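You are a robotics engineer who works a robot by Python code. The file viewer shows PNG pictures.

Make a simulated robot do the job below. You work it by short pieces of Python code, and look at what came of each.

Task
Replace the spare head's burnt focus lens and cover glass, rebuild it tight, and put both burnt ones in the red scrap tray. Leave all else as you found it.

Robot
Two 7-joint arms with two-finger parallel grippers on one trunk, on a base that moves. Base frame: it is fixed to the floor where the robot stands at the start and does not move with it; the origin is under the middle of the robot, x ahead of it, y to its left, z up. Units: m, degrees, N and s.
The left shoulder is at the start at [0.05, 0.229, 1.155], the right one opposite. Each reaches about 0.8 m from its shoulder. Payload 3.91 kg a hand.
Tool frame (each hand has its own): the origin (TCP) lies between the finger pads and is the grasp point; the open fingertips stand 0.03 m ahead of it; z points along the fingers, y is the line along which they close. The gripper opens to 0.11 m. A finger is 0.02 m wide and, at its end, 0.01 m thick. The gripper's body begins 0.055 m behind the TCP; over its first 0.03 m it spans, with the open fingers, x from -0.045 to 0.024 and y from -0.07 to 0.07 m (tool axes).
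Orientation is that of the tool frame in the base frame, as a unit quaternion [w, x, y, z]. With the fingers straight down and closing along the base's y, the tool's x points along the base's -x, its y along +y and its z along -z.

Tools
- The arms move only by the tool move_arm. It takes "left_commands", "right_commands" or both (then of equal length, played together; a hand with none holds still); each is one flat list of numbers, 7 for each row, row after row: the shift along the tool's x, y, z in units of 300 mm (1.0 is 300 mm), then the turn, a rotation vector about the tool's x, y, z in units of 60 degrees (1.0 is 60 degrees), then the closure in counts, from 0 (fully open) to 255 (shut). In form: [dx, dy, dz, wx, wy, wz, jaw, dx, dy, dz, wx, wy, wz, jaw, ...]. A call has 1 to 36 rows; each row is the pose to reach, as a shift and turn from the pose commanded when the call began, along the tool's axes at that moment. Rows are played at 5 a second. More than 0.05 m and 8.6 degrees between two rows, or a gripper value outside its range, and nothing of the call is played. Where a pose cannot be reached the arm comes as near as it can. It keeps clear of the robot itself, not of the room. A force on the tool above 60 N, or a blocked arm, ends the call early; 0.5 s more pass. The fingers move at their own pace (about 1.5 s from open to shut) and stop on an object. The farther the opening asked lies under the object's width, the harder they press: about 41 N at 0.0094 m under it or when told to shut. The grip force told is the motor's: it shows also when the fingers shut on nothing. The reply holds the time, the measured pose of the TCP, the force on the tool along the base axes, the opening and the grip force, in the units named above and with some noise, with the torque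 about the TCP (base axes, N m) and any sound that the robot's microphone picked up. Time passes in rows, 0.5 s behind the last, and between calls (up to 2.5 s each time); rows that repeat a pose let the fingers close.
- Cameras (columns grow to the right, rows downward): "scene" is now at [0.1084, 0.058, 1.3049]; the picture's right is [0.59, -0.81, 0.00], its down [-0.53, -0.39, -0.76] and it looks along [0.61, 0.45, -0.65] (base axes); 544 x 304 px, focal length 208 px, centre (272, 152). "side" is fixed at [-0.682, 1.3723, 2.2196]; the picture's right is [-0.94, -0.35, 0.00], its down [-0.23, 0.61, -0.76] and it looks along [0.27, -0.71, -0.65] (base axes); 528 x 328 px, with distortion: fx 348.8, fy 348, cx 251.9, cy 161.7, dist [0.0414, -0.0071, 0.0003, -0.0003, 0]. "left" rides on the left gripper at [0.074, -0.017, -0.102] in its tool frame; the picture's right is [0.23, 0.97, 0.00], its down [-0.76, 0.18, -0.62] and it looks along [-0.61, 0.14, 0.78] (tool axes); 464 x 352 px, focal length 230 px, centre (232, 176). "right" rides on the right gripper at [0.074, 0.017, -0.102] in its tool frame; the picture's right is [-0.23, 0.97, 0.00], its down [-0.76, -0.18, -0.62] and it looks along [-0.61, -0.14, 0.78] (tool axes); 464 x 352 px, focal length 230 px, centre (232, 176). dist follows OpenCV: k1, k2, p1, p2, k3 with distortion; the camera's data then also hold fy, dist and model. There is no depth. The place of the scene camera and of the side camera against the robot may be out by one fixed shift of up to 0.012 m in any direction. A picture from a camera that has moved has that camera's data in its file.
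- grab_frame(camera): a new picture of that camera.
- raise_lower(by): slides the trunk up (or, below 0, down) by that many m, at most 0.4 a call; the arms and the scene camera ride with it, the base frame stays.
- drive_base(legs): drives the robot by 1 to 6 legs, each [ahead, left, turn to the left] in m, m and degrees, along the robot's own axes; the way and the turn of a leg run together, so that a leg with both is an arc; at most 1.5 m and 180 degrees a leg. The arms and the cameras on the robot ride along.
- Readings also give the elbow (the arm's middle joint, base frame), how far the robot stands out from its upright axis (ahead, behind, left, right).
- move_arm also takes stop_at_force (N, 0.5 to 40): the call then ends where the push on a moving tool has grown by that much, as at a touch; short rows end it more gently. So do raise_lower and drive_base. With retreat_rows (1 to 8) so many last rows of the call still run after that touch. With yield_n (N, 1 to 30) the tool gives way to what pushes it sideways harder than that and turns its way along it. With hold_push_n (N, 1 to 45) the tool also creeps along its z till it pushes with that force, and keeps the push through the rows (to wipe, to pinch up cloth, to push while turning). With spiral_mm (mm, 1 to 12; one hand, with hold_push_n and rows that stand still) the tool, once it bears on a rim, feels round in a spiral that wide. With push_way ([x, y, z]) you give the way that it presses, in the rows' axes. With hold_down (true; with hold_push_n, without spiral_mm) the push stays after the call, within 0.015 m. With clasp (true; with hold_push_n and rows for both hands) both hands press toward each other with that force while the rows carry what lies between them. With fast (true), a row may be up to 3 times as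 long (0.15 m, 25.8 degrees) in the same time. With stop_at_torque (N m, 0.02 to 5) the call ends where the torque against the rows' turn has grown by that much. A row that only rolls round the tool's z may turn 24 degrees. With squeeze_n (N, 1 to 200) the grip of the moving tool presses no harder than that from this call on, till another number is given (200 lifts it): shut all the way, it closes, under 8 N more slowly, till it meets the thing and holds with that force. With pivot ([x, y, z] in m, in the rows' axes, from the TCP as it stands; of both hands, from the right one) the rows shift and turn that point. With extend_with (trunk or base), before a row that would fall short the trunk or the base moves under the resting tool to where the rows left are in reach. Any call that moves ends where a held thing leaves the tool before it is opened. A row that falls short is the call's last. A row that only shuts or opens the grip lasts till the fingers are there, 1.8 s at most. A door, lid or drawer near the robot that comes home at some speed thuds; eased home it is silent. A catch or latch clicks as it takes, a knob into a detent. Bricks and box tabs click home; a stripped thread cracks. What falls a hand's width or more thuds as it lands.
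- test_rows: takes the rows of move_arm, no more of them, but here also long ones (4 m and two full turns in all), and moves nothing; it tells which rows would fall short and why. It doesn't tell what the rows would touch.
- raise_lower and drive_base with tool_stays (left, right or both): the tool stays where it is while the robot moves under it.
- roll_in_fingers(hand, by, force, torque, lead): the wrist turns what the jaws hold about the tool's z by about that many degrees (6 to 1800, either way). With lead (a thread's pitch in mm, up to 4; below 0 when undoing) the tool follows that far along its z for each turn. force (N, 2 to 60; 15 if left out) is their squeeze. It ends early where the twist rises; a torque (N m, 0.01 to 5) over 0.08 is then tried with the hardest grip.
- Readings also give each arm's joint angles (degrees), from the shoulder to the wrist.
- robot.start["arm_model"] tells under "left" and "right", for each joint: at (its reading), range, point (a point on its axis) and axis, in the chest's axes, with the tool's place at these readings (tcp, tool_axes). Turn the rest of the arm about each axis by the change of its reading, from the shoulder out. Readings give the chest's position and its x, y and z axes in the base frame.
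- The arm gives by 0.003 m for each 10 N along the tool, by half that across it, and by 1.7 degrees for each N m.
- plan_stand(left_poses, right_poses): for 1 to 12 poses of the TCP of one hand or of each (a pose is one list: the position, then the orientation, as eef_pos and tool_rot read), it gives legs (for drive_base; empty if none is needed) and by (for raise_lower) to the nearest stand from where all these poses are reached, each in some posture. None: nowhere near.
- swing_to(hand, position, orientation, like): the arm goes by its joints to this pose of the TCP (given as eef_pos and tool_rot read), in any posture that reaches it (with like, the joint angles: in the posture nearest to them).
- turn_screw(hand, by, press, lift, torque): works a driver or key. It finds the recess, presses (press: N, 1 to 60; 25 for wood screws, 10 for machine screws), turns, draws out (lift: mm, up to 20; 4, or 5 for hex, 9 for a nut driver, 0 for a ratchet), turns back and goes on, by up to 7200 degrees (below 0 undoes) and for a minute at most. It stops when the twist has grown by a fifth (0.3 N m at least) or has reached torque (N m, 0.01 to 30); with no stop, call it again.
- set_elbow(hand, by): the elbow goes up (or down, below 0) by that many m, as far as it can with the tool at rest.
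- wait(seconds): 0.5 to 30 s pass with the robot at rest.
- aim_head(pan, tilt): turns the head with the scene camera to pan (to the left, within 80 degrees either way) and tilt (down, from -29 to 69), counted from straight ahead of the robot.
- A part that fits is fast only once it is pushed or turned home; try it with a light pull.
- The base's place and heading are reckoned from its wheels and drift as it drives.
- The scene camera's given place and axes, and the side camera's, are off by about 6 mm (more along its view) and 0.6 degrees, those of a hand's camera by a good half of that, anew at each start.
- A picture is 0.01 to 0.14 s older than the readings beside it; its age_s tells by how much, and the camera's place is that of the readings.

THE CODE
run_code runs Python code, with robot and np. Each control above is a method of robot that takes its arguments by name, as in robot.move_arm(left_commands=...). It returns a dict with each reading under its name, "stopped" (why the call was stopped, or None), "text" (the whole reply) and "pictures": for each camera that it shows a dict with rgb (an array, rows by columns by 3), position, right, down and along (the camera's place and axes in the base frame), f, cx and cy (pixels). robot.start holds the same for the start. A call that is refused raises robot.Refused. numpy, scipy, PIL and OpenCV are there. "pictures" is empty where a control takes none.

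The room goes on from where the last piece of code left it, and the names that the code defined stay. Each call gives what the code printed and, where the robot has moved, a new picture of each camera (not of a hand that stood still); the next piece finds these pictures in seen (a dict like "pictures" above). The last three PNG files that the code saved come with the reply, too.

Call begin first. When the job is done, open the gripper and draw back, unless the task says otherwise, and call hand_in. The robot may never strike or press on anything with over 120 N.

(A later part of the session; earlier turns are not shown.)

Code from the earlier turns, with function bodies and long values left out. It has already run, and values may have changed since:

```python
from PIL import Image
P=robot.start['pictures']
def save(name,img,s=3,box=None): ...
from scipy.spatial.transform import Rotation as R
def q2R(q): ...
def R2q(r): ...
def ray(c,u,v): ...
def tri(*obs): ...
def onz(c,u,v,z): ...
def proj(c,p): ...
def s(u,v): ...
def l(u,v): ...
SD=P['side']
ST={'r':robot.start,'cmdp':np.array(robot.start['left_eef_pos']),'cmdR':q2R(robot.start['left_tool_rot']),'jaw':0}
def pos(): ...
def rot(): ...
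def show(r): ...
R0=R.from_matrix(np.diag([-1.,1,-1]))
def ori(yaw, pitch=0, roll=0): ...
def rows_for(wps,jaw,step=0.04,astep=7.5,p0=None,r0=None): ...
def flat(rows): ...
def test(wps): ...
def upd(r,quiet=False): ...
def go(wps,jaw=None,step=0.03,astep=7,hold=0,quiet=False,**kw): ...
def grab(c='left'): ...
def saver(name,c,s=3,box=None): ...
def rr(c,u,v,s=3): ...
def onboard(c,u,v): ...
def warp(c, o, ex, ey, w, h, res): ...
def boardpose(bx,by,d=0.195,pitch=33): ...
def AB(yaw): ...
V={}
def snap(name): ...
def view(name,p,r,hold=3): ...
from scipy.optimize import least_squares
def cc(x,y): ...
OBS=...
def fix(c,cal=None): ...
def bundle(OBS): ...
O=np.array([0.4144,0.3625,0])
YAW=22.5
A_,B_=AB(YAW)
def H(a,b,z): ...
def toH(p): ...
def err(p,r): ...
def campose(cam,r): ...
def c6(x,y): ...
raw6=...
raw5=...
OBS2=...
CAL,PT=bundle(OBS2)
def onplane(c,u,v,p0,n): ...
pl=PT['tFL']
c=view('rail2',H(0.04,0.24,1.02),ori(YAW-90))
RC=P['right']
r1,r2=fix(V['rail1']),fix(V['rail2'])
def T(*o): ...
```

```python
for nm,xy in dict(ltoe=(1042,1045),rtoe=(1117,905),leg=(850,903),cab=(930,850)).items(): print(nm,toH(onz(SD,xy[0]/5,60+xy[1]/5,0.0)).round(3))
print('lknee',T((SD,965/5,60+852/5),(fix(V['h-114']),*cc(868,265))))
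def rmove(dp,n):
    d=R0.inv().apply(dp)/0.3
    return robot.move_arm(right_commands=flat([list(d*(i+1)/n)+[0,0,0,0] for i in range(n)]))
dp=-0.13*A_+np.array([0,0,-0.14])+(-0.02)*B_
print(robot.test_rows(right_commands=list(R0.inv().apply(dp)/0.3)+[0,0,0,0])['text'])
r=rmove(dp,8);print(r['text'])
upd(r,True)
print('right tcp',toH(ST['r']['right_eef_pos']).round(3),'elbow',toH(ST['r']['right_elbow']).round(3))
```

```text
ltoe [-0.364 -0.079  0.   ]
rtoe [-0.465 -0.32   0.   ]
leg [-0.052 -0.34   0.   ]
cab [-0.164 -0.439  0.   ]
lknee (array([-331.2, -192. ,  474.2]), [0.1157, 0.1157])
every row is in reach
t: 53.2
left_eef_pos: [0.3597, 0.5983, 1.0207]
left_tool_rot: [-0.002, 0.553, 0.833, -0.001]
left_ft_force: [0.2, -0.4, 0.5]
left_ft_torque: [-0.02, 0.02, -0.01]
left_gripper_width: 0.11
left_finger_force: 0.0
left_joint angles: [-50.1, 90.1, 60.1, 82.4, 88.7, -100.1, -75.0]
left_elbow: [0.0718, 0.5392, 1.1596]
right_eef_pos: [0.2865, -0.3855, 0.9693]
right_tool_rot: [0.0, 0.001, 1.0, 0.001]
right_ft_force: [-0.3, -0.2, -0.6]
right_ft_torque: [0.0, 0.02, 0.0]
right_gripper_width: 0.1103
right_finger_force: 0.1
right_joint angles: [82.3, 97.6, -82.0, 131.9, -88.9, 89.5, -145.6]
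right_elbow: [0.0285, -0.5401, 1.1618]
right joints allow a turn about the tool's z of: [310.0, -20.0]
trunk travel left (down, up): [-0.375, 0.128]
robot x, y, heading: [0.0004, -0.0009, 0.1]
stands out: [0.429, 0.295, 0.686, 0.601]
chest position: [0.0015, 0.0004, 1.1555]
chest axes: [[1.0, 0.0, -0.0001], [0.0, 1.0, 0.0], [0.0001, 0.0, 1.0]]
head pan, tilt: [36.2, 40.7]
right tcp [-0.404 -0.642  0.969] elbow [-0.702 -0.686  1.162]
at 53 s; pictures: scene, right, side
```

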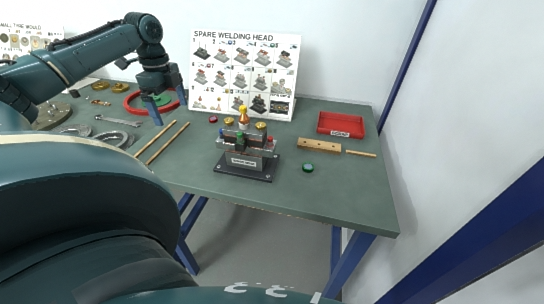

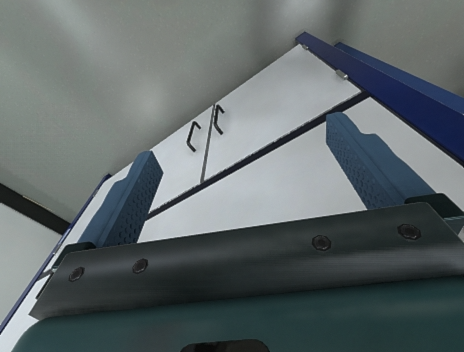

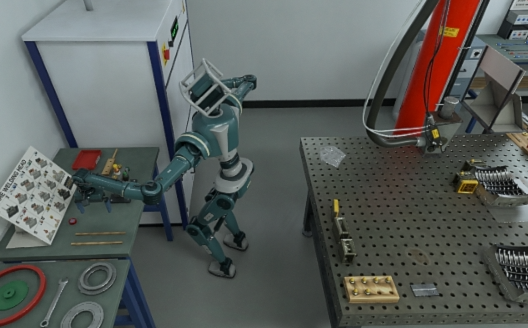

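```python
upd(robot.raise_lower(by=0.09))
r=upd(robot.drive_base(legs=[[0.065,0.027,0]]));print(r['robot x, y, heading'],r['chest position'],r['trunk travel left (down, up)'],r['left_elbow'])
go([(H(0.0,0.12,1.13),ori(YAW-45))])
r=upd(robot.set_elbow(hand='left',by=0.1));print(r['left_elbow'],r['chest position'])
```

```text
t 54.8 stop: None | p [0.3583, 0.5977, 1.1106] yaw -67.2 z [-0.004  0.001 -1.   ] F [0.2, 0.8, -0.4] T [-0.01, -0.02, -0.02] w 0.11 g 0.0 J [-50.0, 90.0, 60.2, 82.4, 88.7, -100.3, -75.0]
t 56.1 stop: None | p [0.4248, 0.625, 1.11] yaw -67.3 z [-0.006 -0.001 -1.   ] F [0.3, 0.0, 0.2] T [-0.01, 0.02, 0.01] w 0.11 g 0.1 J [-50.0, 90.1, 60.2, 82.4, 88.7, -100.4, -75.0]
[0.064, 0.0255, -0.1] [0.0654, 0.0266, 1.2439] [-0.464, 0.039] [0.1339, 0.5648, 1.2479]
t 58.2 stop: None | p [0.3681, 0.4742, 1.1298] yaw -22.5 z [ 0.004 -0.001 -1.   ] F [0.4, 1.1, 0.4] T [-0.03, 0.03, -0.03] w 0.11 g 0.0 J [-42.5, 81.0, 62.3, 119.3, 93.7, -110.1, 0.4]
   >> left joints allow a turn about the tool's z of: [170.0, -170.0]
t 59.2 stop: None | p [0.3699, 0.4743, 1.1294] yaw -22.6 z [ 0.  0. -1.] F [-0.5, -0.2, 0.1] T [-0.02, 0.02, -0.04] w 0.11 g 0.1 J [-59.0, 81.6, 76.2, 119.6, 94.7, -106.7, -0.1]
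   >> left hand out of reach, approached as far as the arm can: row 1
[0.0958, 0.5653, 1.2306] [0.0651, 0.0277, 1.2492]
at 59 s; pictures: scene, right, left, side
```

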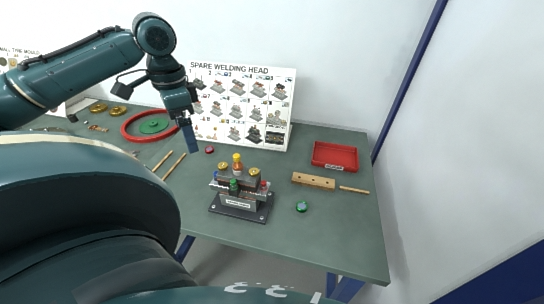

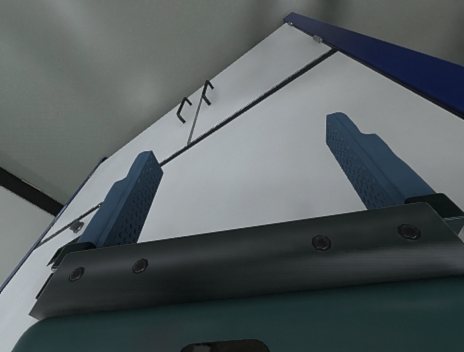

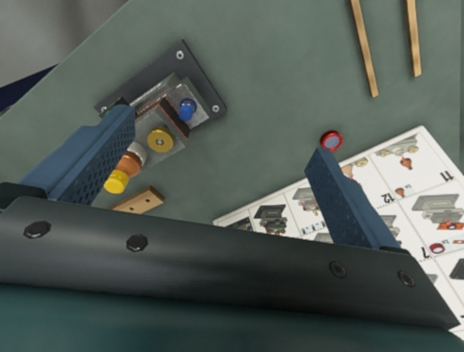

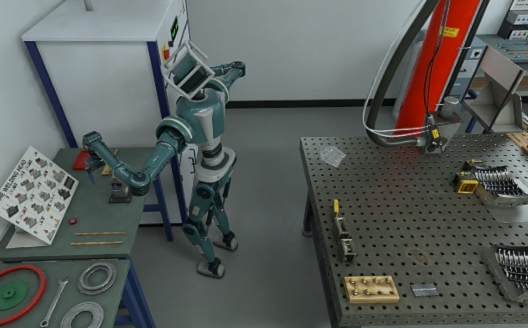

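```python
AM=robot.start['arm_model']['left']
def fk(q,chest=None):
    chest=np.array(ST['r']['chest position']) if chest is None else chest
    Rm=np.eye(3);t=np.zeros(3);el=None
    for i in range(7):
        ax=np.array(AM['axis'][i]);p=np.array(AM['point'][i])
        if i==3: el=Rm@p+t+chest
        Ri=R.from_rotvec(ax/np.linalg.norm(ax)*np.radians(q[i]-AM['at'][i])).as_matrix()
        t=t+Rm@(p-Ri@p);Rm=Rm@Ri
    return Rm@np.array(AM['tcp'])+t+chest,R.from_matrix(Rm@np.array(AM['tool_axes']).T),el
print(fk(ST['r']['left_joint angles'])[0],pos())
def ik(p,r,q0,j1):
    def f(x):
        pp,rq,_=fk([j1]+list(x));return np.r_[(pp-p)*10,(rq*r.inv()).as_rotvec()]
    so=least_squares(f,q0[1:]);return np.r_[j1,so.x],np.linalg.norm(so.fun)
for p in [pos(),H(0,0,1.05),H(0,0.31,0.93)]:
    q=np.array(ST['r']['left_joint angles'])
    for j1 in range(-60,61,15):
        q,e=ik(p,ori(YAW-45),q,j1);print(q.round(0),round(e,3),fk(q)[2].round(3))
    print()
```

```text
[0.36812171 0.47504591 1.13018666] [0.3699 0.4743 1.1294]
[ -60.   82.   77.  119.   95. -106.    0.] 0.0 [0.097 0.566 1.233]
[ -45.   81.   63.  119.   93. -109.    0.] 0.0 [0.101 0.566 1.222]
[ -30.   80.   50.  119.   92. -112.    0.] 0.0 [0.106 0.564 1.208]
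[ -15.   76.   38.  119.   89. -116.    0.] 0.0 [0.114 0.561 1.187]
[   0.   70.   29.  119.   85. -124.    0.] 0.0 [0.133 0.551 1.152]
[  15.   56.   25.  119.   73. -140.   -4.] 0.0 [0.175 0.519 1.095]
[  30.   35.   29.  119.   35. -160.  -32.] 0.0 [0.254 0.444 1.044]
[  45.   14.   38.  119.  -48. -156. -104.] 0.0 [0.337 0.345 1.05 ]
[  60.   -1.   50.  119.  -76. -136. -123.] 0.0 [0.39  0.264 1.105]

[-60. 102.  55. 125.  92. -83.  22.] 0.0 [0.188 0.557 1.279]
[-45. 105.  38. 125.  94. -78.  22.] 0.0 [0.191 0.553 1.302]
[-30. 114.  18. 125. 100. -67.  20.] 0.0 [0.198 0.537 1.355]
[-15. 118.  -0. 129. 102. -54.  17.] 0.145 [0.172 0.531 1.383]
[  0.  84.  -0. 130.  85. -83.  17.] 0.21 [0.135 0.565 1.219]
[  15.   54.   -0.  127.   69. -119.   13.] 0.091 [0.182 0.506 1.077]
[  30.   -2.   23.  125.  -26. -150.  -65.] 0.0 [0.286 0.256 0.99 ]
[  45.  -24.   42.  125.  -64. -129.  -96.] 0.0 [0.329 0.14  1.056]
[  60.  -35.   59.  125.  -76. -113. -103.] 0.0 [0.348 0.092 1.126]

[-60.  65.  51.  93.  77. -79. -39.] 0.0 [0.02  0.544 1.18 ]
[-45.  59.  47.  93.  68. -89. -42.] 0.0 [0.02  0.53  1.135]
[-30.  51.  46.  93.  57. -99. -48.] 0.0 [0.034 0.506 1.082]
[ -15.   41.   50.   93.   41. -110.  -58.] 0.0 [0.07  0.472 1.03 ]
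[   0.   32.   56.   93.   20. -118.  -73.] 0.0 [0.126 0.434 0.995]
[  15.   24.   64.   93.   -4. -120.  -91.] 0.0 [0.195 0.4   0.985]
[  30.   19.   73.   93.  -26. -116. -108.] 0.0 [0.264 0.374 1.003]
[  45.   16.   83.   93.  -46. -107. -121.] 0.0 [0.324 0.36  1.044]
[  60.   15.   94.   93.  -61.  -95. -130.] 0.0 [0.369 0.358 1.101]
at 59 s; pictures: none, as the robot has not moved
```

```python
from PIL import ImageDraw
def ortho(c,a,b,z,w=0.06,h=None,px=440,circ=(),tick=0.005,label='',rects=(),marks=()):
    h=w if h is None else h
    res=w/px
    im=Image.fromarray(warp(fix(c),H(a,b,z),-B_,A_,w+1e-9,h+1e-9,res));d=ImageDraw.Draw(im)
    W,Hh=im.size
    def xy(aa,bb): return (W/2-(bb-b)/res,Hh/2-(aa-a)/res)
    for k in range(-30,31):
        t=k*tick/res
        L_=6 if k%2==0 else 3
        d.line([(W/2+t,Hh/2-L_),(W/2+t,Hh/2+L_)],fill=(0,255,255));d.line([(W/2-L_,Hh/2+t),(W/2+L_,Hh/2+t)],fill=(0,255,255))
    for r_ in circ:
        q=r_/res;d.ellipse([W/2-q,Hh/2-q,W/2+q,Hh/2+q],outline=(255,0,255))
    for (aa,bb,r_) in marks:
        x,y=xy(aa,bb);q=r_/res;d.ellipse([x-q,y-q,x+q,y+q],outline=(255,0,255))
    for (a0,a1,b0,b1) in rects:
        x0,y0=xy(a1,b1);x1,y1=xy(a0,b0);d.rectangle([x0,y0,x1,y1],outline=(255,255,0))
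    d.text((3,3),label,fill=(255,255,255))
    return im
def sheet(name,ims,cols):
    w=max(i.width for i in ims);h=max(i.height for i in ims);rows=-(-len(ims)//cols)
    S_=Image.new('RGB',(w*cols,h*rows))
    for k,i in enumerate(ims):S_.paste(i,(w*(k%cols),h*(k//cols)))
    S_.save(name)
ims=[]
for yaw in [90,0,-90,-180]:
    if yaw==90: go([(H(0,0,1.125),ori(YAW))],quiet=True)
    c=view('k%d'%yaw,H(0,0,1.12),ori(YAW+yaw))
for b in (0.042,-0.042):
    for yaw in [90,0,-90,-180]: ims.append(ortho(V['k%d'%yaw],0,b,1.0285,0.04,px=360,circ=(0.0125,0.003),label='%d %g'%(yaw,b)))
sheet('a.png',ims,4)
```

```text
t 64.4 stop: None | p [0.4163, 0.364, 1.121] yaw 112.0 z [ 0.001  0.002 -1.   ] F [-0.4, 0.3, -0.1] T [0.01, 0.01, -0.02] w 0.11 g 0.1 J [-41.2, 103.8, 49.6, 123.1, 102.6, -90.5, 155.3]
   >> left joints allow a turn about the tool's z of: [320.0, -10.0]
t 67.7 stop: None | p [0.4145, 0.3609, 1.1198] yaw 22.6 z [ 0.003 -0.004 -1.   ] F [-0.6, -0.4, 0.2] T [0.04, -0.02, 0.0] w 0.11 g 0.1 J [-46.3, 102.8, 54.9, 123.7, 101.8, -91.5, 66.6]
   >> left joints allow a turn about the tool's z of: [240.0, -100.0]
t 71.0 stop: None | p [0.4148, 0.364, 1.1216] yaw -67.3 z [-0.002  0.004 -1.   ] F [0.1, 0.1, 0.1] T [-0.04, 0.01, 0.01] w 0.11 g 0.0 J [-43.9, 103.1, 52.2, 123.6, 101.9, -91.2, -23.9]
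   >> left joints allow a turn about the tool's z of: [150.0, -190.0]
t 74.3 stop: None | p [0.4133, 0.3627, 1.1187] yaw -157.6 z [ 0.004 -0.001 -1.   ] F [0.7, 0.3, 0.2] T [0.03, 0.01, -0.01] w 0.11 g 0.1 J [-47.9, 102.0, 55.6, 124.1, 100.6, -91.1, -114.0]
   >> left joints allow a turn about the tool's z of: [60.0, -280.0]
at 74 s; pictures: scene, left, side, a.png
```

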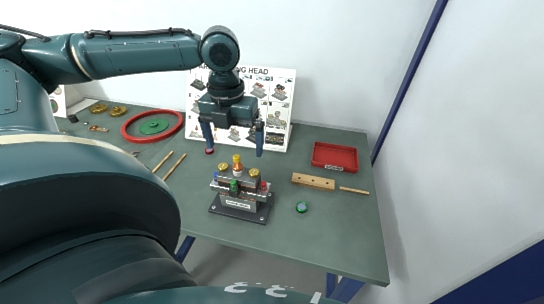

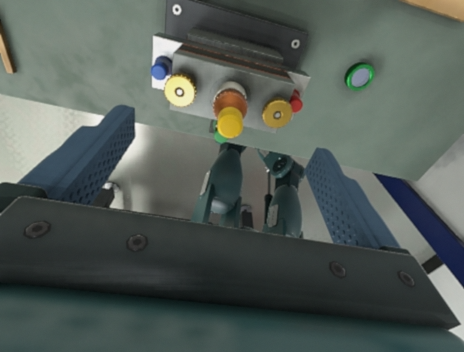

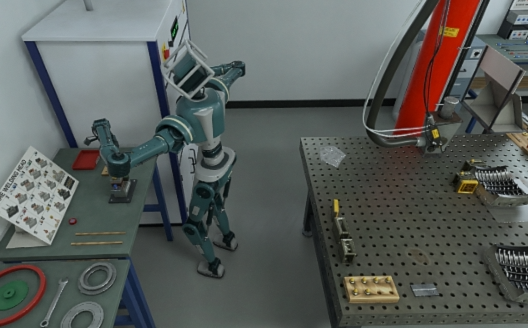

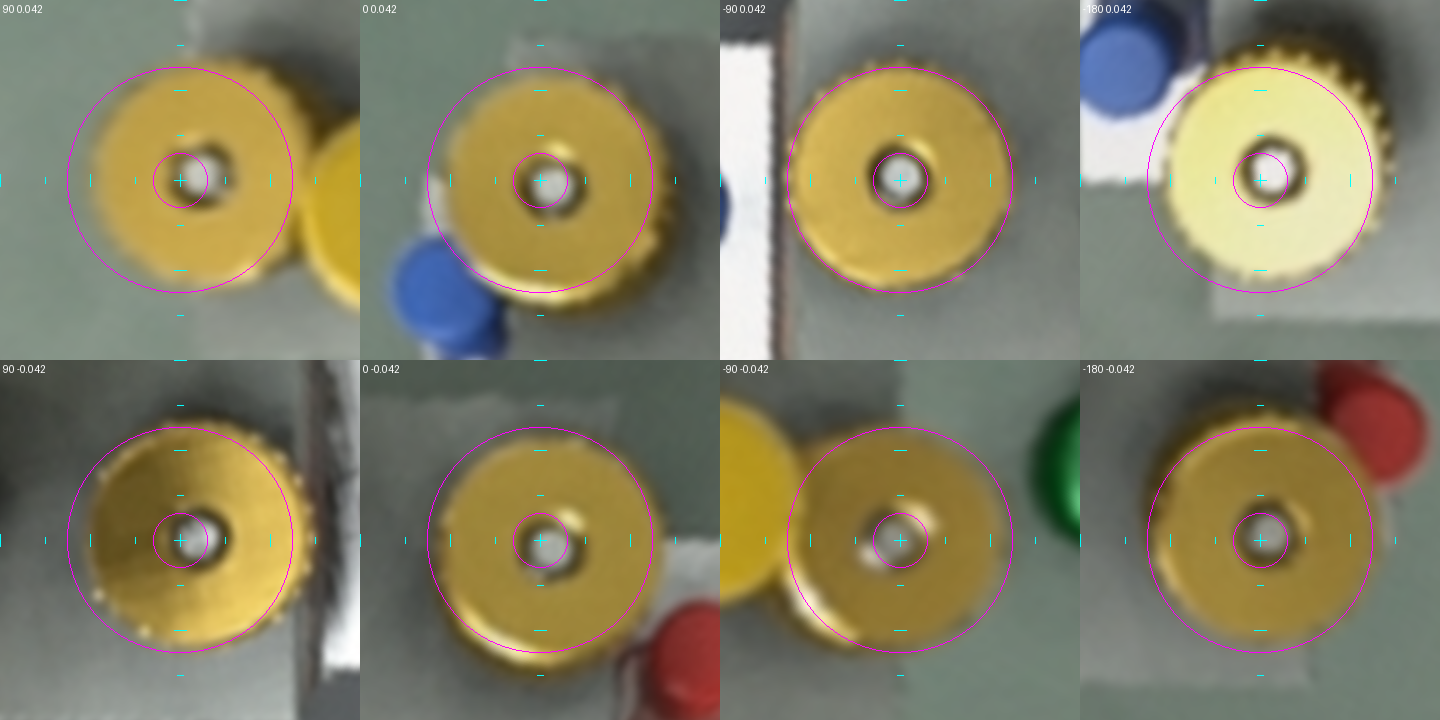

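```python
offs={'sL':[(22,-4),(13,7),(0,-2),(13,-10)],'sR':[(20,-1),(11,9),(-2,-1),(8,-3)]}
OBS3=[]
for k,b in (('sL',0.042),('sR',-0.042)):
    for yaw,(dx,dy) in zip([90,0,-90,-180],offs[k]):
        OBS3.append(('k%d'%yaw,k+'2',*proj(fix(V['k%d'%yaw]),H(-dy/9000,b-dx/9000,1.0285))))
O=O-0.0012*B_
def W2J(w): return float(np.clip(255*(1-w/0.11),0,255))
def st(tag=''):
    r=ST['r'];Rm=rot().as_matrix()
    yaw=np.degrees(np.arctan2(-Rm[1,0],-Rm[0,0]))-YAW
    F=np.array(r['left_ft_force']);Tq=np.array(r['left_ft_torque']);z=Rm[:,2]
    extra=[ln for ln in r['text'].split('\n') if ln.strip() and not ln.startswith(('t:','left_','right_','trunk','robot x','stands','chest','head pan','left joints allow','right joints allow'))]
    print(tag,'t%.0f'%r['t'],'H',(toH(pos())*1000).round(1),'yaw %.1f'%((yaw+180)%360-180),'lean',np.degrees([z@A_,z@B_]).round(1),'F',np.array([F@A_,F@B_,F[2]]).round(1),'T',np.array([Tq@A_,Tq@B_,Tq[2]]).round(2),'w %.1f g %.1f'%(r['left_gripper_width']*1000,r['left_finger_force']),r['stopped'] or '',extra or '')
def rel(da=0,db=0,dz=0,n=1,jaw=None,hold=0,yaw=0,tag='',quiet=False,**kw):
    if jaw is not None: ST['jaw']=jaw
    d=rot().inv().apply(da*A_+db*B_+np.array([0,0,dz]))/0.3
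    rows=[list(d*(i+1)/n)+[0,0,-yaw/60*(i+1)/n,ST['jaw']] for i in range(n)]
    rows+=[rows[-1]]*hold
    r=upd(robot.move_arm(left_commands=flat(rows),**kw),True)
    if not quiet: st(tag)
    return r
def to(a,b,z,yaw,jaw=None,tag='',**kw):
    go([(H(a,b,z),ori(YAW+yaw))],jaw=jaw,quiet=True,**kw);st(tag)
to(0,0.042,1.125,-90)
rel(jaw=255)
to(0,0.042,1.072,-90,hold=1)
rel(dz=-0.022,n=22,stop_at_force=3,tag='touch')
upd(robot.wait(seconds=1),True);st()
c=snap('touch1');saver('a.png',c,5,(100,0,364,220))
```

```text
t77 H [   0.2   40.5 1125.7] yaw -89.7 lean [-0.1 -0.2] F [-0.5 -0.1 -0.3] T [-0.   -0.01  0.02] w 110.0 g 0.1  
 t79 H [   0.3   40.4 1126. ] yaw -89.7 lean [-0.1 -0.2] F [-0.2 -0.6 -0.4] T [-0.02  0.01  0.  ] w 0.2 g 32.0  
 t80 H [   0.1   42.2 1072.5] yaw -90.1 lean [0.2 0.1] F [-0.3  0.1  0. ] T [ 0.03  0.01 -0.01] w 0.2 g 31.5  
touch t83 H [  -0.6   42.  1055.1] yaw -90.1 lean [0.3 0. ] F [-0.5 -0.4  0.8] T [-0.02 -0.01 -0.06] w 0.2 g 31.9 stopped in row 15 (left hand): the force on the tool changed by as much as was asked; the commanded pose now lies on the row's line, as far along as the tool got ["stopped in row 15 (left hand): the force on the tool changed by as much as was asked; the commanded pose now lies on the row's line, as far along as the tool got"]
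 t84 H [  -1.1   42.  1056.4] yaw -90.1 lean [0.3 0. ] F [-0.  -0.6 -0.5] T [ 0.04 -0.07  0.02] w 0.2 g 31.6
at 84 s; pictures: scene, left, side, a.png
```

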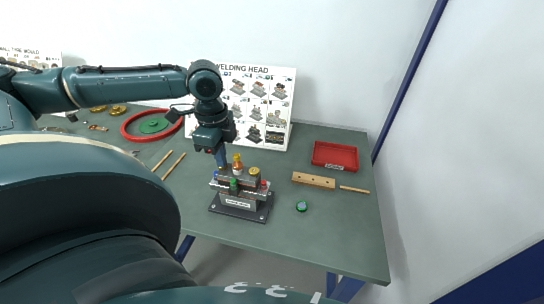

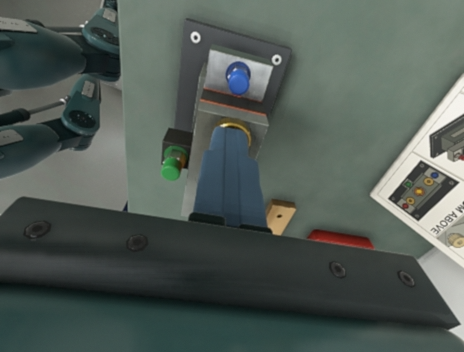

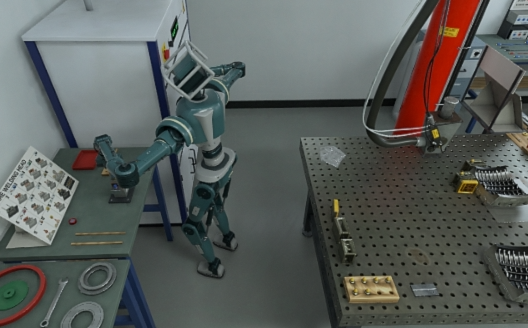

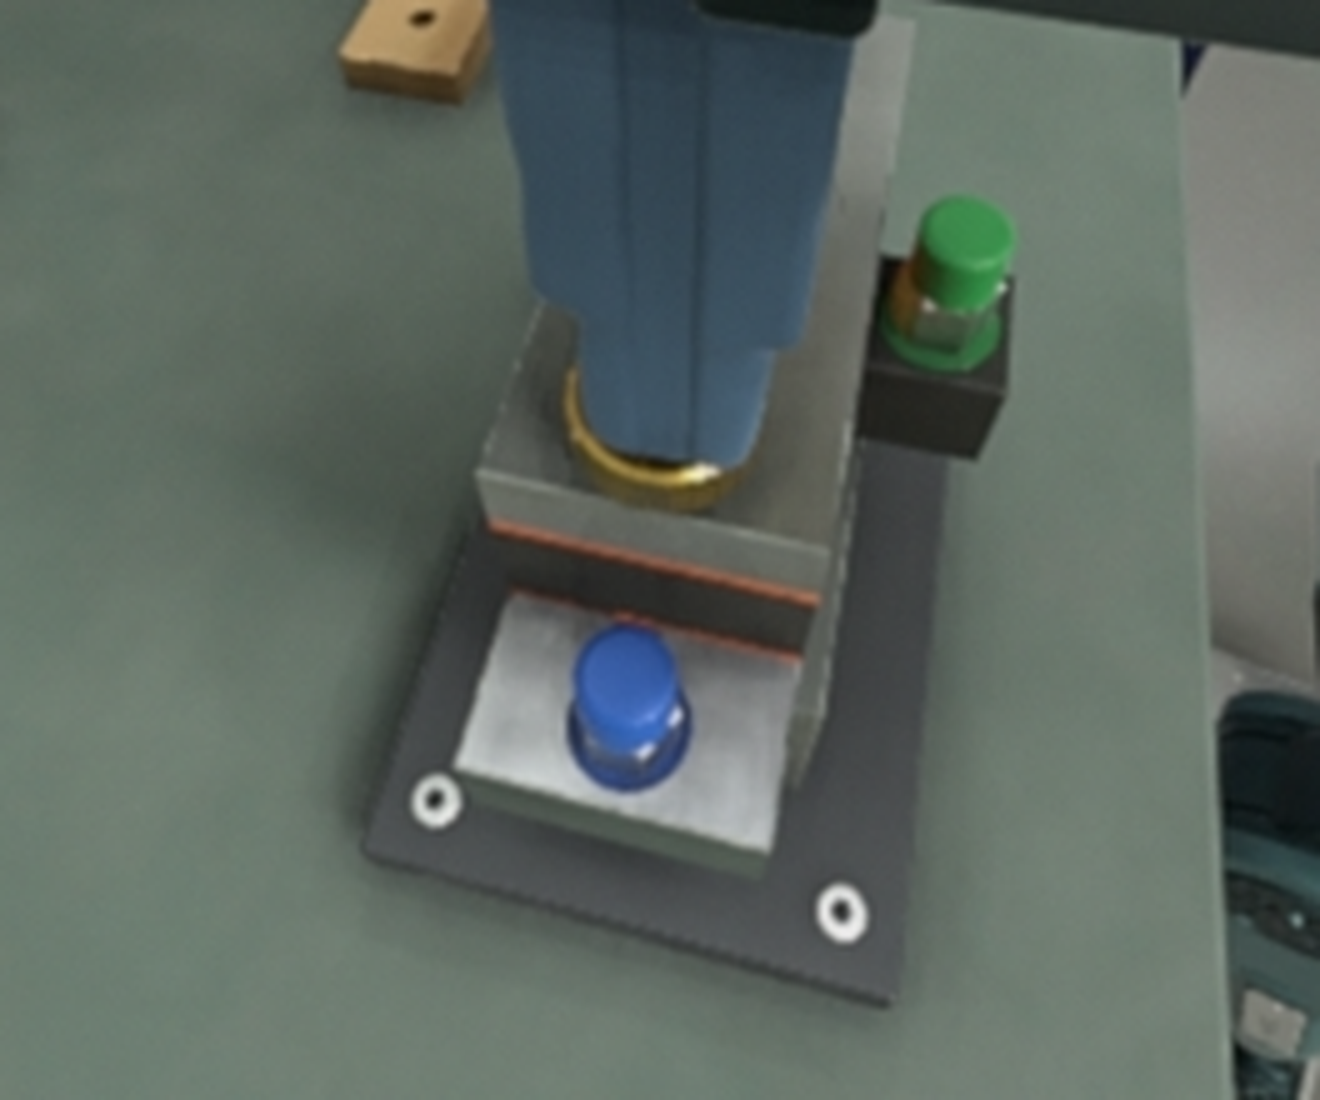

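```python
def st(tag=''):
    r=ST['r'];Rm=rot().as_matrix()
    yaw=np.degrees(np.arctan2(-Rm[1,0],-Rm[0,0]))-YAW
    F=np.array(r['left_ft_force']);Tq=np.array(r['left_ft_torque']);z=Rm[:,2]
    extra=[ln for ln in r['text'].split('\n') if ln.strip() and ln!=r['stopped'] and not ln.startswith(('t:','left_','right_','trunk','robot x','stands','chest','head pan','left joints allow','right joints allow'))]
    s_=(r['stopped'] or '').replace('the force on the tool changed by as much as was asked; the commanded pose now lies on the row\'s line, as far along as the tool got','FORCE')
    print(tag,'t%.0f'%r['t'],'H',(toH(pos())*1000).round(1),'yaw %.1f'%((yaw+180)%360-180),'lean',np.degrees([z@A_,z@B_]).round(1),'F',np.array([F@A_,F@B_,F[2]]).round(1),'T',np.array([Tq@A_,Tq@B_,Tq[2]]).round(2),'w %.1f g %.1f'%(r['left_gripper_width']*1000,r['left_finger_force']),s_,extra or '')
def Fz(): return ST['r']['left_ft_force'][2]
def creep(step=-0.0007,fmax=4,nmax=10,quiet=False):
    for i in range(nmax):
        rel(dz=step,hold=3,quiet=quiet)
        if abs(Fz())>fmax: break
creep()
rel(dz=0.06,n=3)
to(0,0.17,1.10,-90)
to(0,0.17,0.93,-90,hold=1)
rel(dz=-0.03,n=30,stop_at_force=3,tag='touch')
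creep()
rel(dz=0.04,n=3)
```

```text
t85 H [  -1.1   42.1 1056.4] yaw -90.2 lean [ 0.2 -0.1] F [ 1.  -2.1  2.2] T [-0.06 -0.03 -0.01] w 0.2 g 31.6  
 t86 H [  -1.    42.1 1056.3] yaw -90.2 lean [0.1 0.1] F [-1.5 -1.3  5.2] T [-0.01  0.08  0.01] w 0.2 g 31.6  
 t87 H [  -1.5   42.8 1114.7] yaw -90.2 lean [0.  0.2] F [-0.6 -0.9  0.3] T [-0.02 -0.    0.01] w 0.2 g 31.9  
 t89 H [  -0.7  167.8 1100.7] yaw -90.2 lean [0. 0.] F [-0.6  0.   0.1] T [0.02 0.03 0.01] w 0.2 g 31.7  
 t90 H [  2.  169.7 931.6] yaw -90.1 lean [-0.1  0.1] F [ 0.6 -0.2  0.6] T [-0.02 -0.   -0.01] w 0.2 g 32.0  
touch t95 H [  2.9 171.3 909.5] yaw -90.1 lean [-0.1  0.1] F [-0.   0.2 -0.5] T [-0.01  0.    0.  ] w 0.2 g 31.7 stopped in row 23 (left hand): FORCE 
 t96 H [  2.8 171.4 909.4] yaw -90.1 lean [0.2 0.1] F [2.4 1.  2.8] T [ 0.01 -0.05  0.02] w 0.2 g 31.8  
 t97 H [  2.8 171.3 909.4] yaw -90.1 lean [0.2 0.1] F [2.  0.7 3.3] T [ 0.05 -0.06 -0.01] w 0.2 g 31.3  
 t98 H [  2.8 171.4 909.4] yaw -90.1 lean [0.  0.2] F [-0.3  1.2  6. ] T [ 0.    0.01 -0.01] w 0.2 g 32.1  
 t99 H [  0.9 171.4 947.5] yaw -90.1 lean [0.  0.2] F [ 0.7  0.2 -0.4] T [ 0.02 -0.01 -0.01] w 0.2 g 31.4
at 99 s; pictures: scene, left, side
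```

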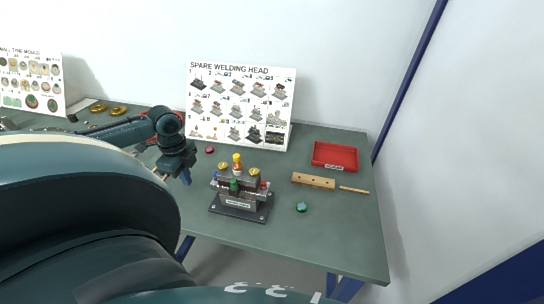

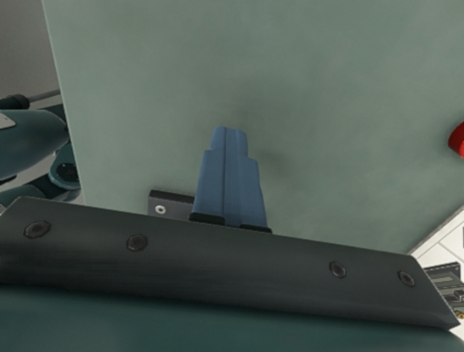

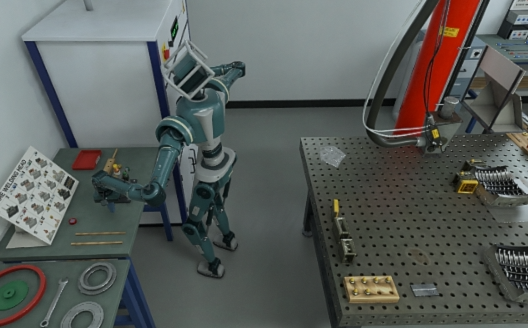

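```python
FT=0.0295;ZT=0.880
def bundle2(OBS,zpri):
    names=sorted({o[1] for o in OBS})
    x0=[tri(*[(V[v],u,w) for v,k,u,w in OBS if k==n])[0] for n in names]
    def f(x):
        cams={v:fix(V[v],x[:6]) for v in {o[0] for o in OBS}}
        res=[proj(cams[v],x[6+3*names.index(k):9+3*names.index(k)])-[u,w] for v,k,u,w in OBS]
        return np.r_[np.concatenate(res),x[:3]/0.003*0.3,x[3:6]/0.006*0.3,[(x[8+3*names.index(k)]-z)/0.0005*0.3 for k,z in zpri.items()]]
    so=least_squares(f,np.r_[np.zeros(6),np.concatenate(x0)],x_scale=0.001)
    res=so.fun[:2*len(OBS)].reshape(-1,2)
    print('rms',np.sqrt(np.mean(res**2)),'cal',so.x[:3].round(4),np.degrees(so.x[3:6]).round(2))
    for v in sorted({o[0] for o in OBS}):
        m=[i for i,o in enumerate(OBS) if o[0]==v];print(v,res[m].mean(0).round(2),res[m].std(0).round(2))
    return so.x[:6],{n:so.x[6+3*i:9+3*i] for i,n in enumerate(names)}
CAL,PT=bundle2(OBS2+OBS3,dict(sL=1.0268,sR=1.0268,sL2=1.0268,sR2=1.0268))
for k in ['sL2','sR2','sL','sR','FL','tFL','tBL','lFL','gl','h1','yel']:print(k,(toH(PT[k])*1000).round(1))
def settle(a,b,z,yaw,tol=0.0005,ztol=0.0007,atol=0.5,n=12,quiet=False,axes=(1,1,1)):
    p,r=H(a,b,z),ori(YAW+yaw)
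    for i in range(n):
        e=toH(pos())-[a,b,z];ea=np.degrees((r*rot().inv()).as_rotvec())
        if np.hypot(e[0],e[1])<=tol and abs(e[2])<=ztol and np.abs(ea).max()<=atol: break
        g=0.6
        d=rot().inv().apply(p-pos())*g/0.3; w=rot().inv().apply(ea)*g/60
        row=list(d)+list(w)+[ST['jaw']]
        upd(robot.move_arm(left_commands=flat([row,row])),True)
    if not quiet: st('settle%d'%i)
to(0,0.17,1.10,-90,jaw=W2J(0.036))
to(0,0.042,1.10,-90)
to(0,0.042,1.064,-90);settle(0,0.042,1.064,-90)
c=snap('pre');saver('a.png',c,5,(100,0,364,220))
```

```text
rms 0.3544867183369257 cal [ 0.002  -0.0007  0.0049] [ 0.12  0.41 -0.29]
h-114 [-0.05  0.07] [0.21 0.15]
h-24 [ 0.11 -0.17] [0.33 0.23]
h-69 [ 0.06 -0.25] [0.21 0.35]
h111 [ 0.43 -0.06] [0.48 0.33]
h21 [-0.27  0.25] [0.28 0.38]
h66 [-0.35  0.3 ] [0.18 0.17]
k-180 [-0.09 -0.31] [0.32 0.12]
k-90 [-0.4   0.38] [0.09 0.04]
k0 [-0.05  0.03] [0.01 0.03]
k90 [-0.02  0.31] [0.01 0.1 ]
sideFL [-0.23 -0.08] [0.32 0.28]
sideL [ 0.17 -0.04] [0.29 0.3 ]
start [0.14 0.16] [0.21 0.23]
sL2 [   0.2   42.4 1026.1]
sR2 [  -0.1  -42.4 1026.3]
sL [   0.1   43.2 1027.5]
sR [  -0.1  -40.8 1027.3]
FL [-42.1  73.4 893.5]
tFL [ -23.6   52.6 1012.1]
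tBL [  23.7   53.1 1012.5]
lFL [-23.6  80.  967.8]
gl [  25.3 -173.2  890.5]
h1 [ 130.2 -150.3  895.2]
yel [  -0.2    0.9 1069.8]
 t101 H [   2.   173.1 1100.7] yaw -89.7 lean [0. 0.] F [ 0.5 -1.   0.1] T [-0.01  0.03  0.  ] w 36.1 g 0.0  
 t102 H [  -0.1   41.5 1099.9] yaw -90.2 lean [ 0.1 -0.2] F [-0.1 -0.9  0.6] T [0.   0.   0.03] w 36.1 g 0.0  
 t103 H [  -2.    40.9 1064.5] yaw -90.1 lean [-0.3  0.2] F [ 0.4  1.  -1.1] T [0.   0.01 0.03] w 36.1 g 0.1  
settle9 t108 H [  -0.1   41.7 1063.4] yaw -89.9 lean [0.1 0.1] F [-0.   0.2 -0.1] T [-0.02 -0.02  0.01] w 36.1 g 0.1
at 109 s; pictures: scene, left, side, a.png
```

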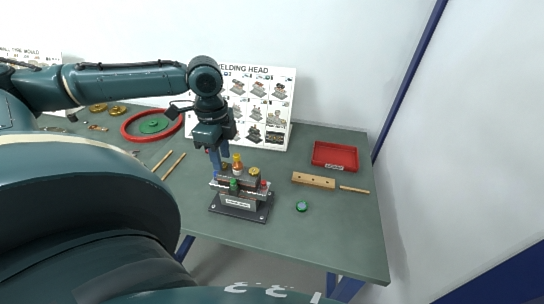

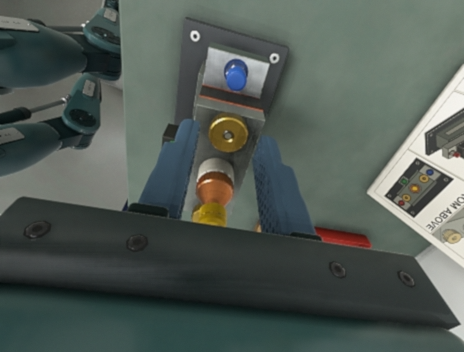

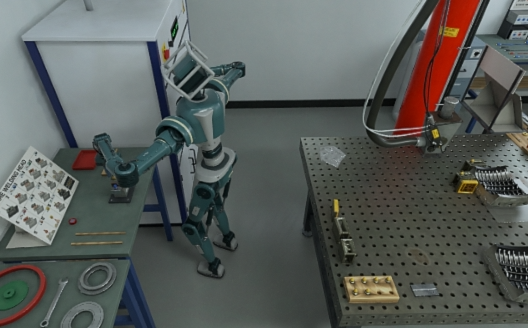

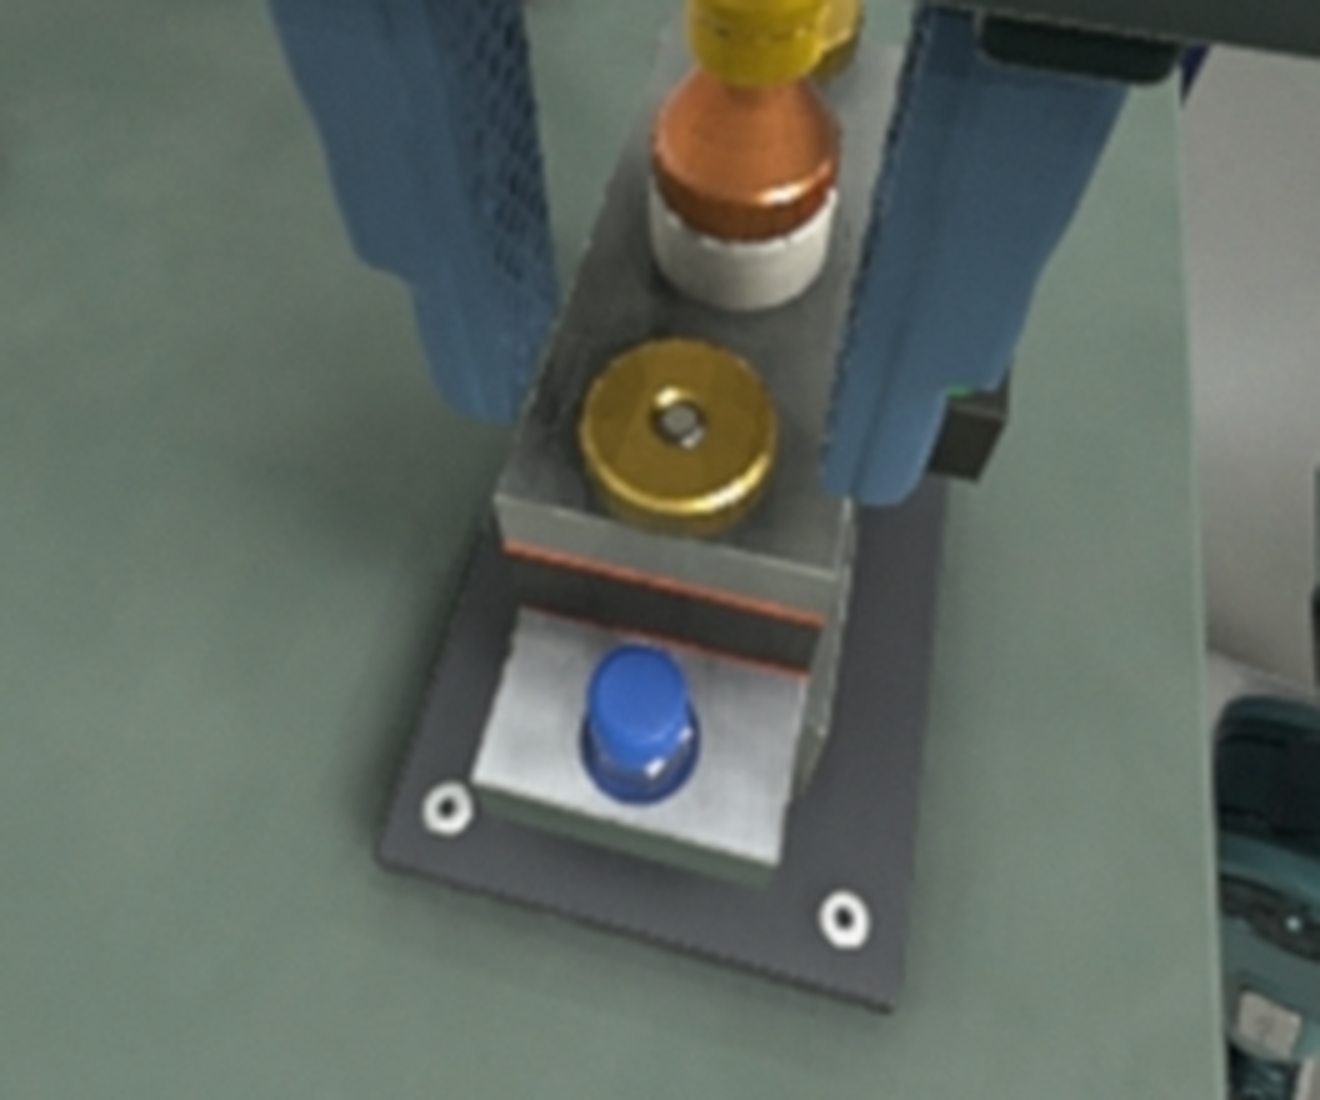

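```python
CMD={'p':pos(),'R':rot(),'n':1}
def play(rows,free=True,**kw):
    r=upd(robot.move_arm(left_commands=flat(rows),**kw),True)
    last=rows[-1]
    if r['stopped'] or 'out of reach' in r['text'] or any(k in kw for k in ('hold_push_n','yield_n')):
        F=np.array(r['left_ft_force'])
        CMD['p']=pos()-F*np.array([0.00015,0.00015,0.0003])*(np.linalg.norm(F)>2);CMD['R']=rot();CMD['n']=1
    else:
        CMD['p']=CMD['p']+CMD['R'].apply(np.array(last[:3])*0.3);CMD['R']=CMD['R']*R.from_rotvec(np.radians(np.array(last[3:6])*60))
        if free and np.linalg.norm(r['left_ft_force'])<4.5:
            CMD['n']+=1;g=max(0.2,1/CMD['n'])
            CMD['p']=CMD['p']+g*(pos()-CMD['p']);CMD['R']=R.from_rotvec(g*(rot()*CMD['R'].inv()).as_rotvec())*CMD['R']
    return r
def go(wps,jaw=None,step=0.03,astep=7,hold=0,quiet=False,free=True,**kw):
    if jaw is not None: ST['jaw']=jaw
    rows=rows_for(wps,ST['jaw'],step,astep,CMD['p'],CMD['R'])
    rows+= [rows[-1]]*hold
    assert len(rows)<=36,len(rows)
    r=play(rows,free,**kw)
    if not quiet: st()
    return r
def rel(da=0,db=0,dz=0,n=1,jaw=None,hold=0,yaw=0,tag='',quiet=False,free=False,**kw):
    if jaw is not None: ST['jaw']=jaw
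    d=CMD['R'].inv().apply(da*A_+db*B_+np.array([0,0,dz]))/0.3
    rows=[list(d*(i+1)/n)+[0,0,-yaw/60*(i+1)/n,ST['jaw']] for i in range(n)]
    rows+=[rows[-1]]*hold
    r=play(rows,free,**kw)
    if not quiet: st(tag)
    return r
def settle(a,b,z,yaw,tol=0.0005,ztol=0.0007,atol=0.5,n=15,quiet=False):
    p,r=H(a,b,z),ori(YAW+yaw)
    for i in range(n):
        e=toH(pos())-[a,b,z];ea=np.degrees((r*rot().inv()).as_rotvec())
        if np.hypot(e[0],e[1])<=tol and abs(e[2])<=ztol and np.abs(ea).max()<=atol: break
        g=0.5
        d=rot().inv().apply(p-pos())*g/0.3; w=rot().inv().apply(ea)*g/60
        play([list(d)+list(w)+[ST['jaw']]])
    if not quiet: st('settle%d'%i)
to(0,0.042,1.064,-120)
to(0,0.042,1.0465,-120,step=0.005);settle(0,0.042,1.0465,-120)
rel(jaw=255,hold=3,squeeze_n=200,tag='grip')
for i in range(10): rel(yaw=1,hold=2)
```

```text
t110 H [  -0.2   42.  1063.2] yaw -120.2 lean [-0.   0.1] F [ 1.   0.2 -0.1] T [ 0.01 -0.02 -0.01] w 36.1 g 0.1  
 t111 H [  -0.3   41.8 1045.1] yaw -120.2 lean [-0.   0.1] F [-0.1 -0.4  0.6] T [-0.05 -0.03 -0.04] w 36.1 g 0.0  
settle9 t116 H [   0.1   42.3 1046.9] yaw -119.9 lean [-0.1 -0. ] F [ 0.5  0.5 -0.5] T [-0.01  0.04 -0.01] w 36.1 g 0.1  
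grip t117 H [   1.7   40.8 1046.4] yaw -120.4 lean [0. 0.] F [ 2.3 -1.9  0.1] T [-0.05 -0.07 -0.01] w 23.6 g 41.0  
 t118 H [   1.7   40.8 1046.4] yaw -119.5 lean [-0.1 -0.1] F [ 3.3 -2.5 -0.3] T [ 0.02  0.03 -0.05] w 23.6 g 41.5  
 t119 H [   1.7   40.9 1046.4] yaw -118.2 lean [ 0.  -0.1] F [ 1.9 -3.3  0.8] T [ 0.    0.01 -0.05] w 23.6 g 41.2  
 t120 H [   1.7   40.9 1046.4] yaw -117.3 lean [-0.1 -0. ] F [ 1.3 -3.2  0. ] T [ 0.01 -0.04 -0.05] w 23.6 g 41.0  
 t120 H [   1.7   40.9 1046.4] yaw -116.5 lean [-0.2 -0.2] F [ 1.6 -3.4  0.4] T [ 0.01 -0.01 -0.05] w 23.6 g 41.1  
 t121 H [   1.7   41.  1046.4] yaw -115.7 lean [-0.1 -0.3] F [ 3.2 -5.6  0. ] T [-0.04  0.03 -0.03] w 23.6 g 41.2  
 t122 H [   1.7   40.9 1046.4] yaw -114.3 lean [ 0.  -0.4] F [ 1.3 -3.8  0.7] T [-0.05 -0.07 -0.06] w 23.6 g 40.7  
 t122 H [   1.7   41.  1046.4] yaw -113.3 lean [-0.2 -0.2] F [ 1.7 -4.2  0.5] T [-0.02 -0.02 -0.03] w 23.6 g 40.7  
 t123 H [   1.7   40.9 1046.4] yaw -112.3 lean [-0.  -0.3] F [ 1.  -4.2 -0.6] T [-0.19 -0.03 -0.04] w 23.6 g 40.9  
 t124 H [   1.6   40.9 1046.5] yaw -111.4 lean [ 0.1 -0.3] F [ 2.6 -5.5 -0.3] T [-0.14  0.08 -0.04] w 23.6 g 40.6  
 t124 H [   1.7   41.  1046.5] yaw -110.4 lean [-0.1 -0.4] F [ 2.4 -3.5 -0.5] T [-0.04 -0.01 -0.04] w 23.6 g 41.1
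at 124 s; pictures: scene, left, side
```

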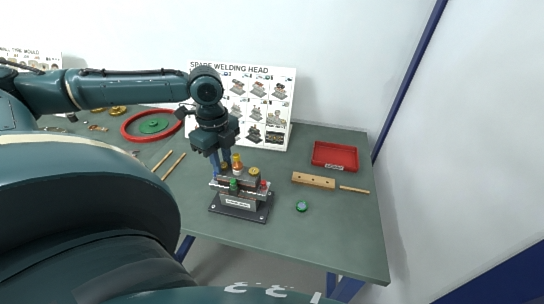

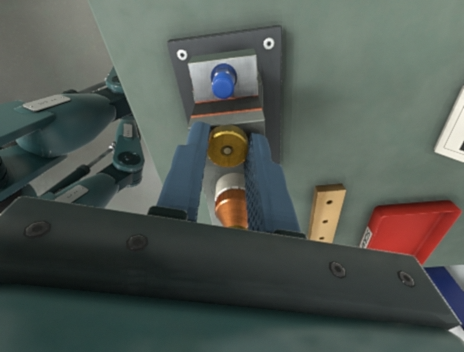

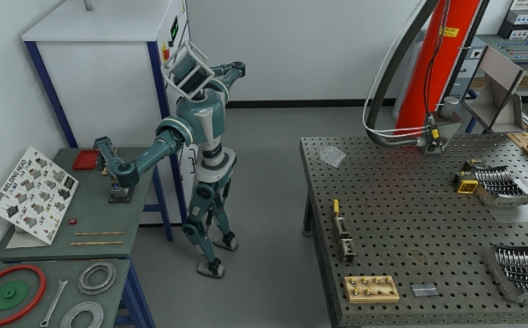

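```python
for i in range(3): upd(robot.wait(seconds=1.5),True);st()
c=snap('g1')
sheet('a.png',[ortho(V['pre'],0,0.042,1.027,0.06,px=600,circ=(0.012,0.003)),ortho(c,0,0.042,1.027,0.06,px=600,circ=(0.012,0.003))],2)
saver('b.png',c,8,(160,80,310,220))
```

```text
t126 H [   1.7   41.  1046.5] yaw -110.4 lean [-0.1 -0.4] F [ 1.9 -3.8  0.6] T [-0.05  0.04 -0.03] w 23.6 g 41.0  
 t127 H [   1.7   41.  1046.5] yaw -110.4 lean [-0.1 -0.4] F [ 2.6 -2.7  1. ] T [-0.04  0.01 -0.01] w 23.6 g 41.2  
 t129 H [   1.7   41.  1046.5] yaw -110.4 lean [-0.1 -0.4] F [ 2.  -3.8  0.4] T [-0.04 -0.    0.03] w 23.6 g 41.0
at 129 s; pictures: scene, side, a.png, b.png
```

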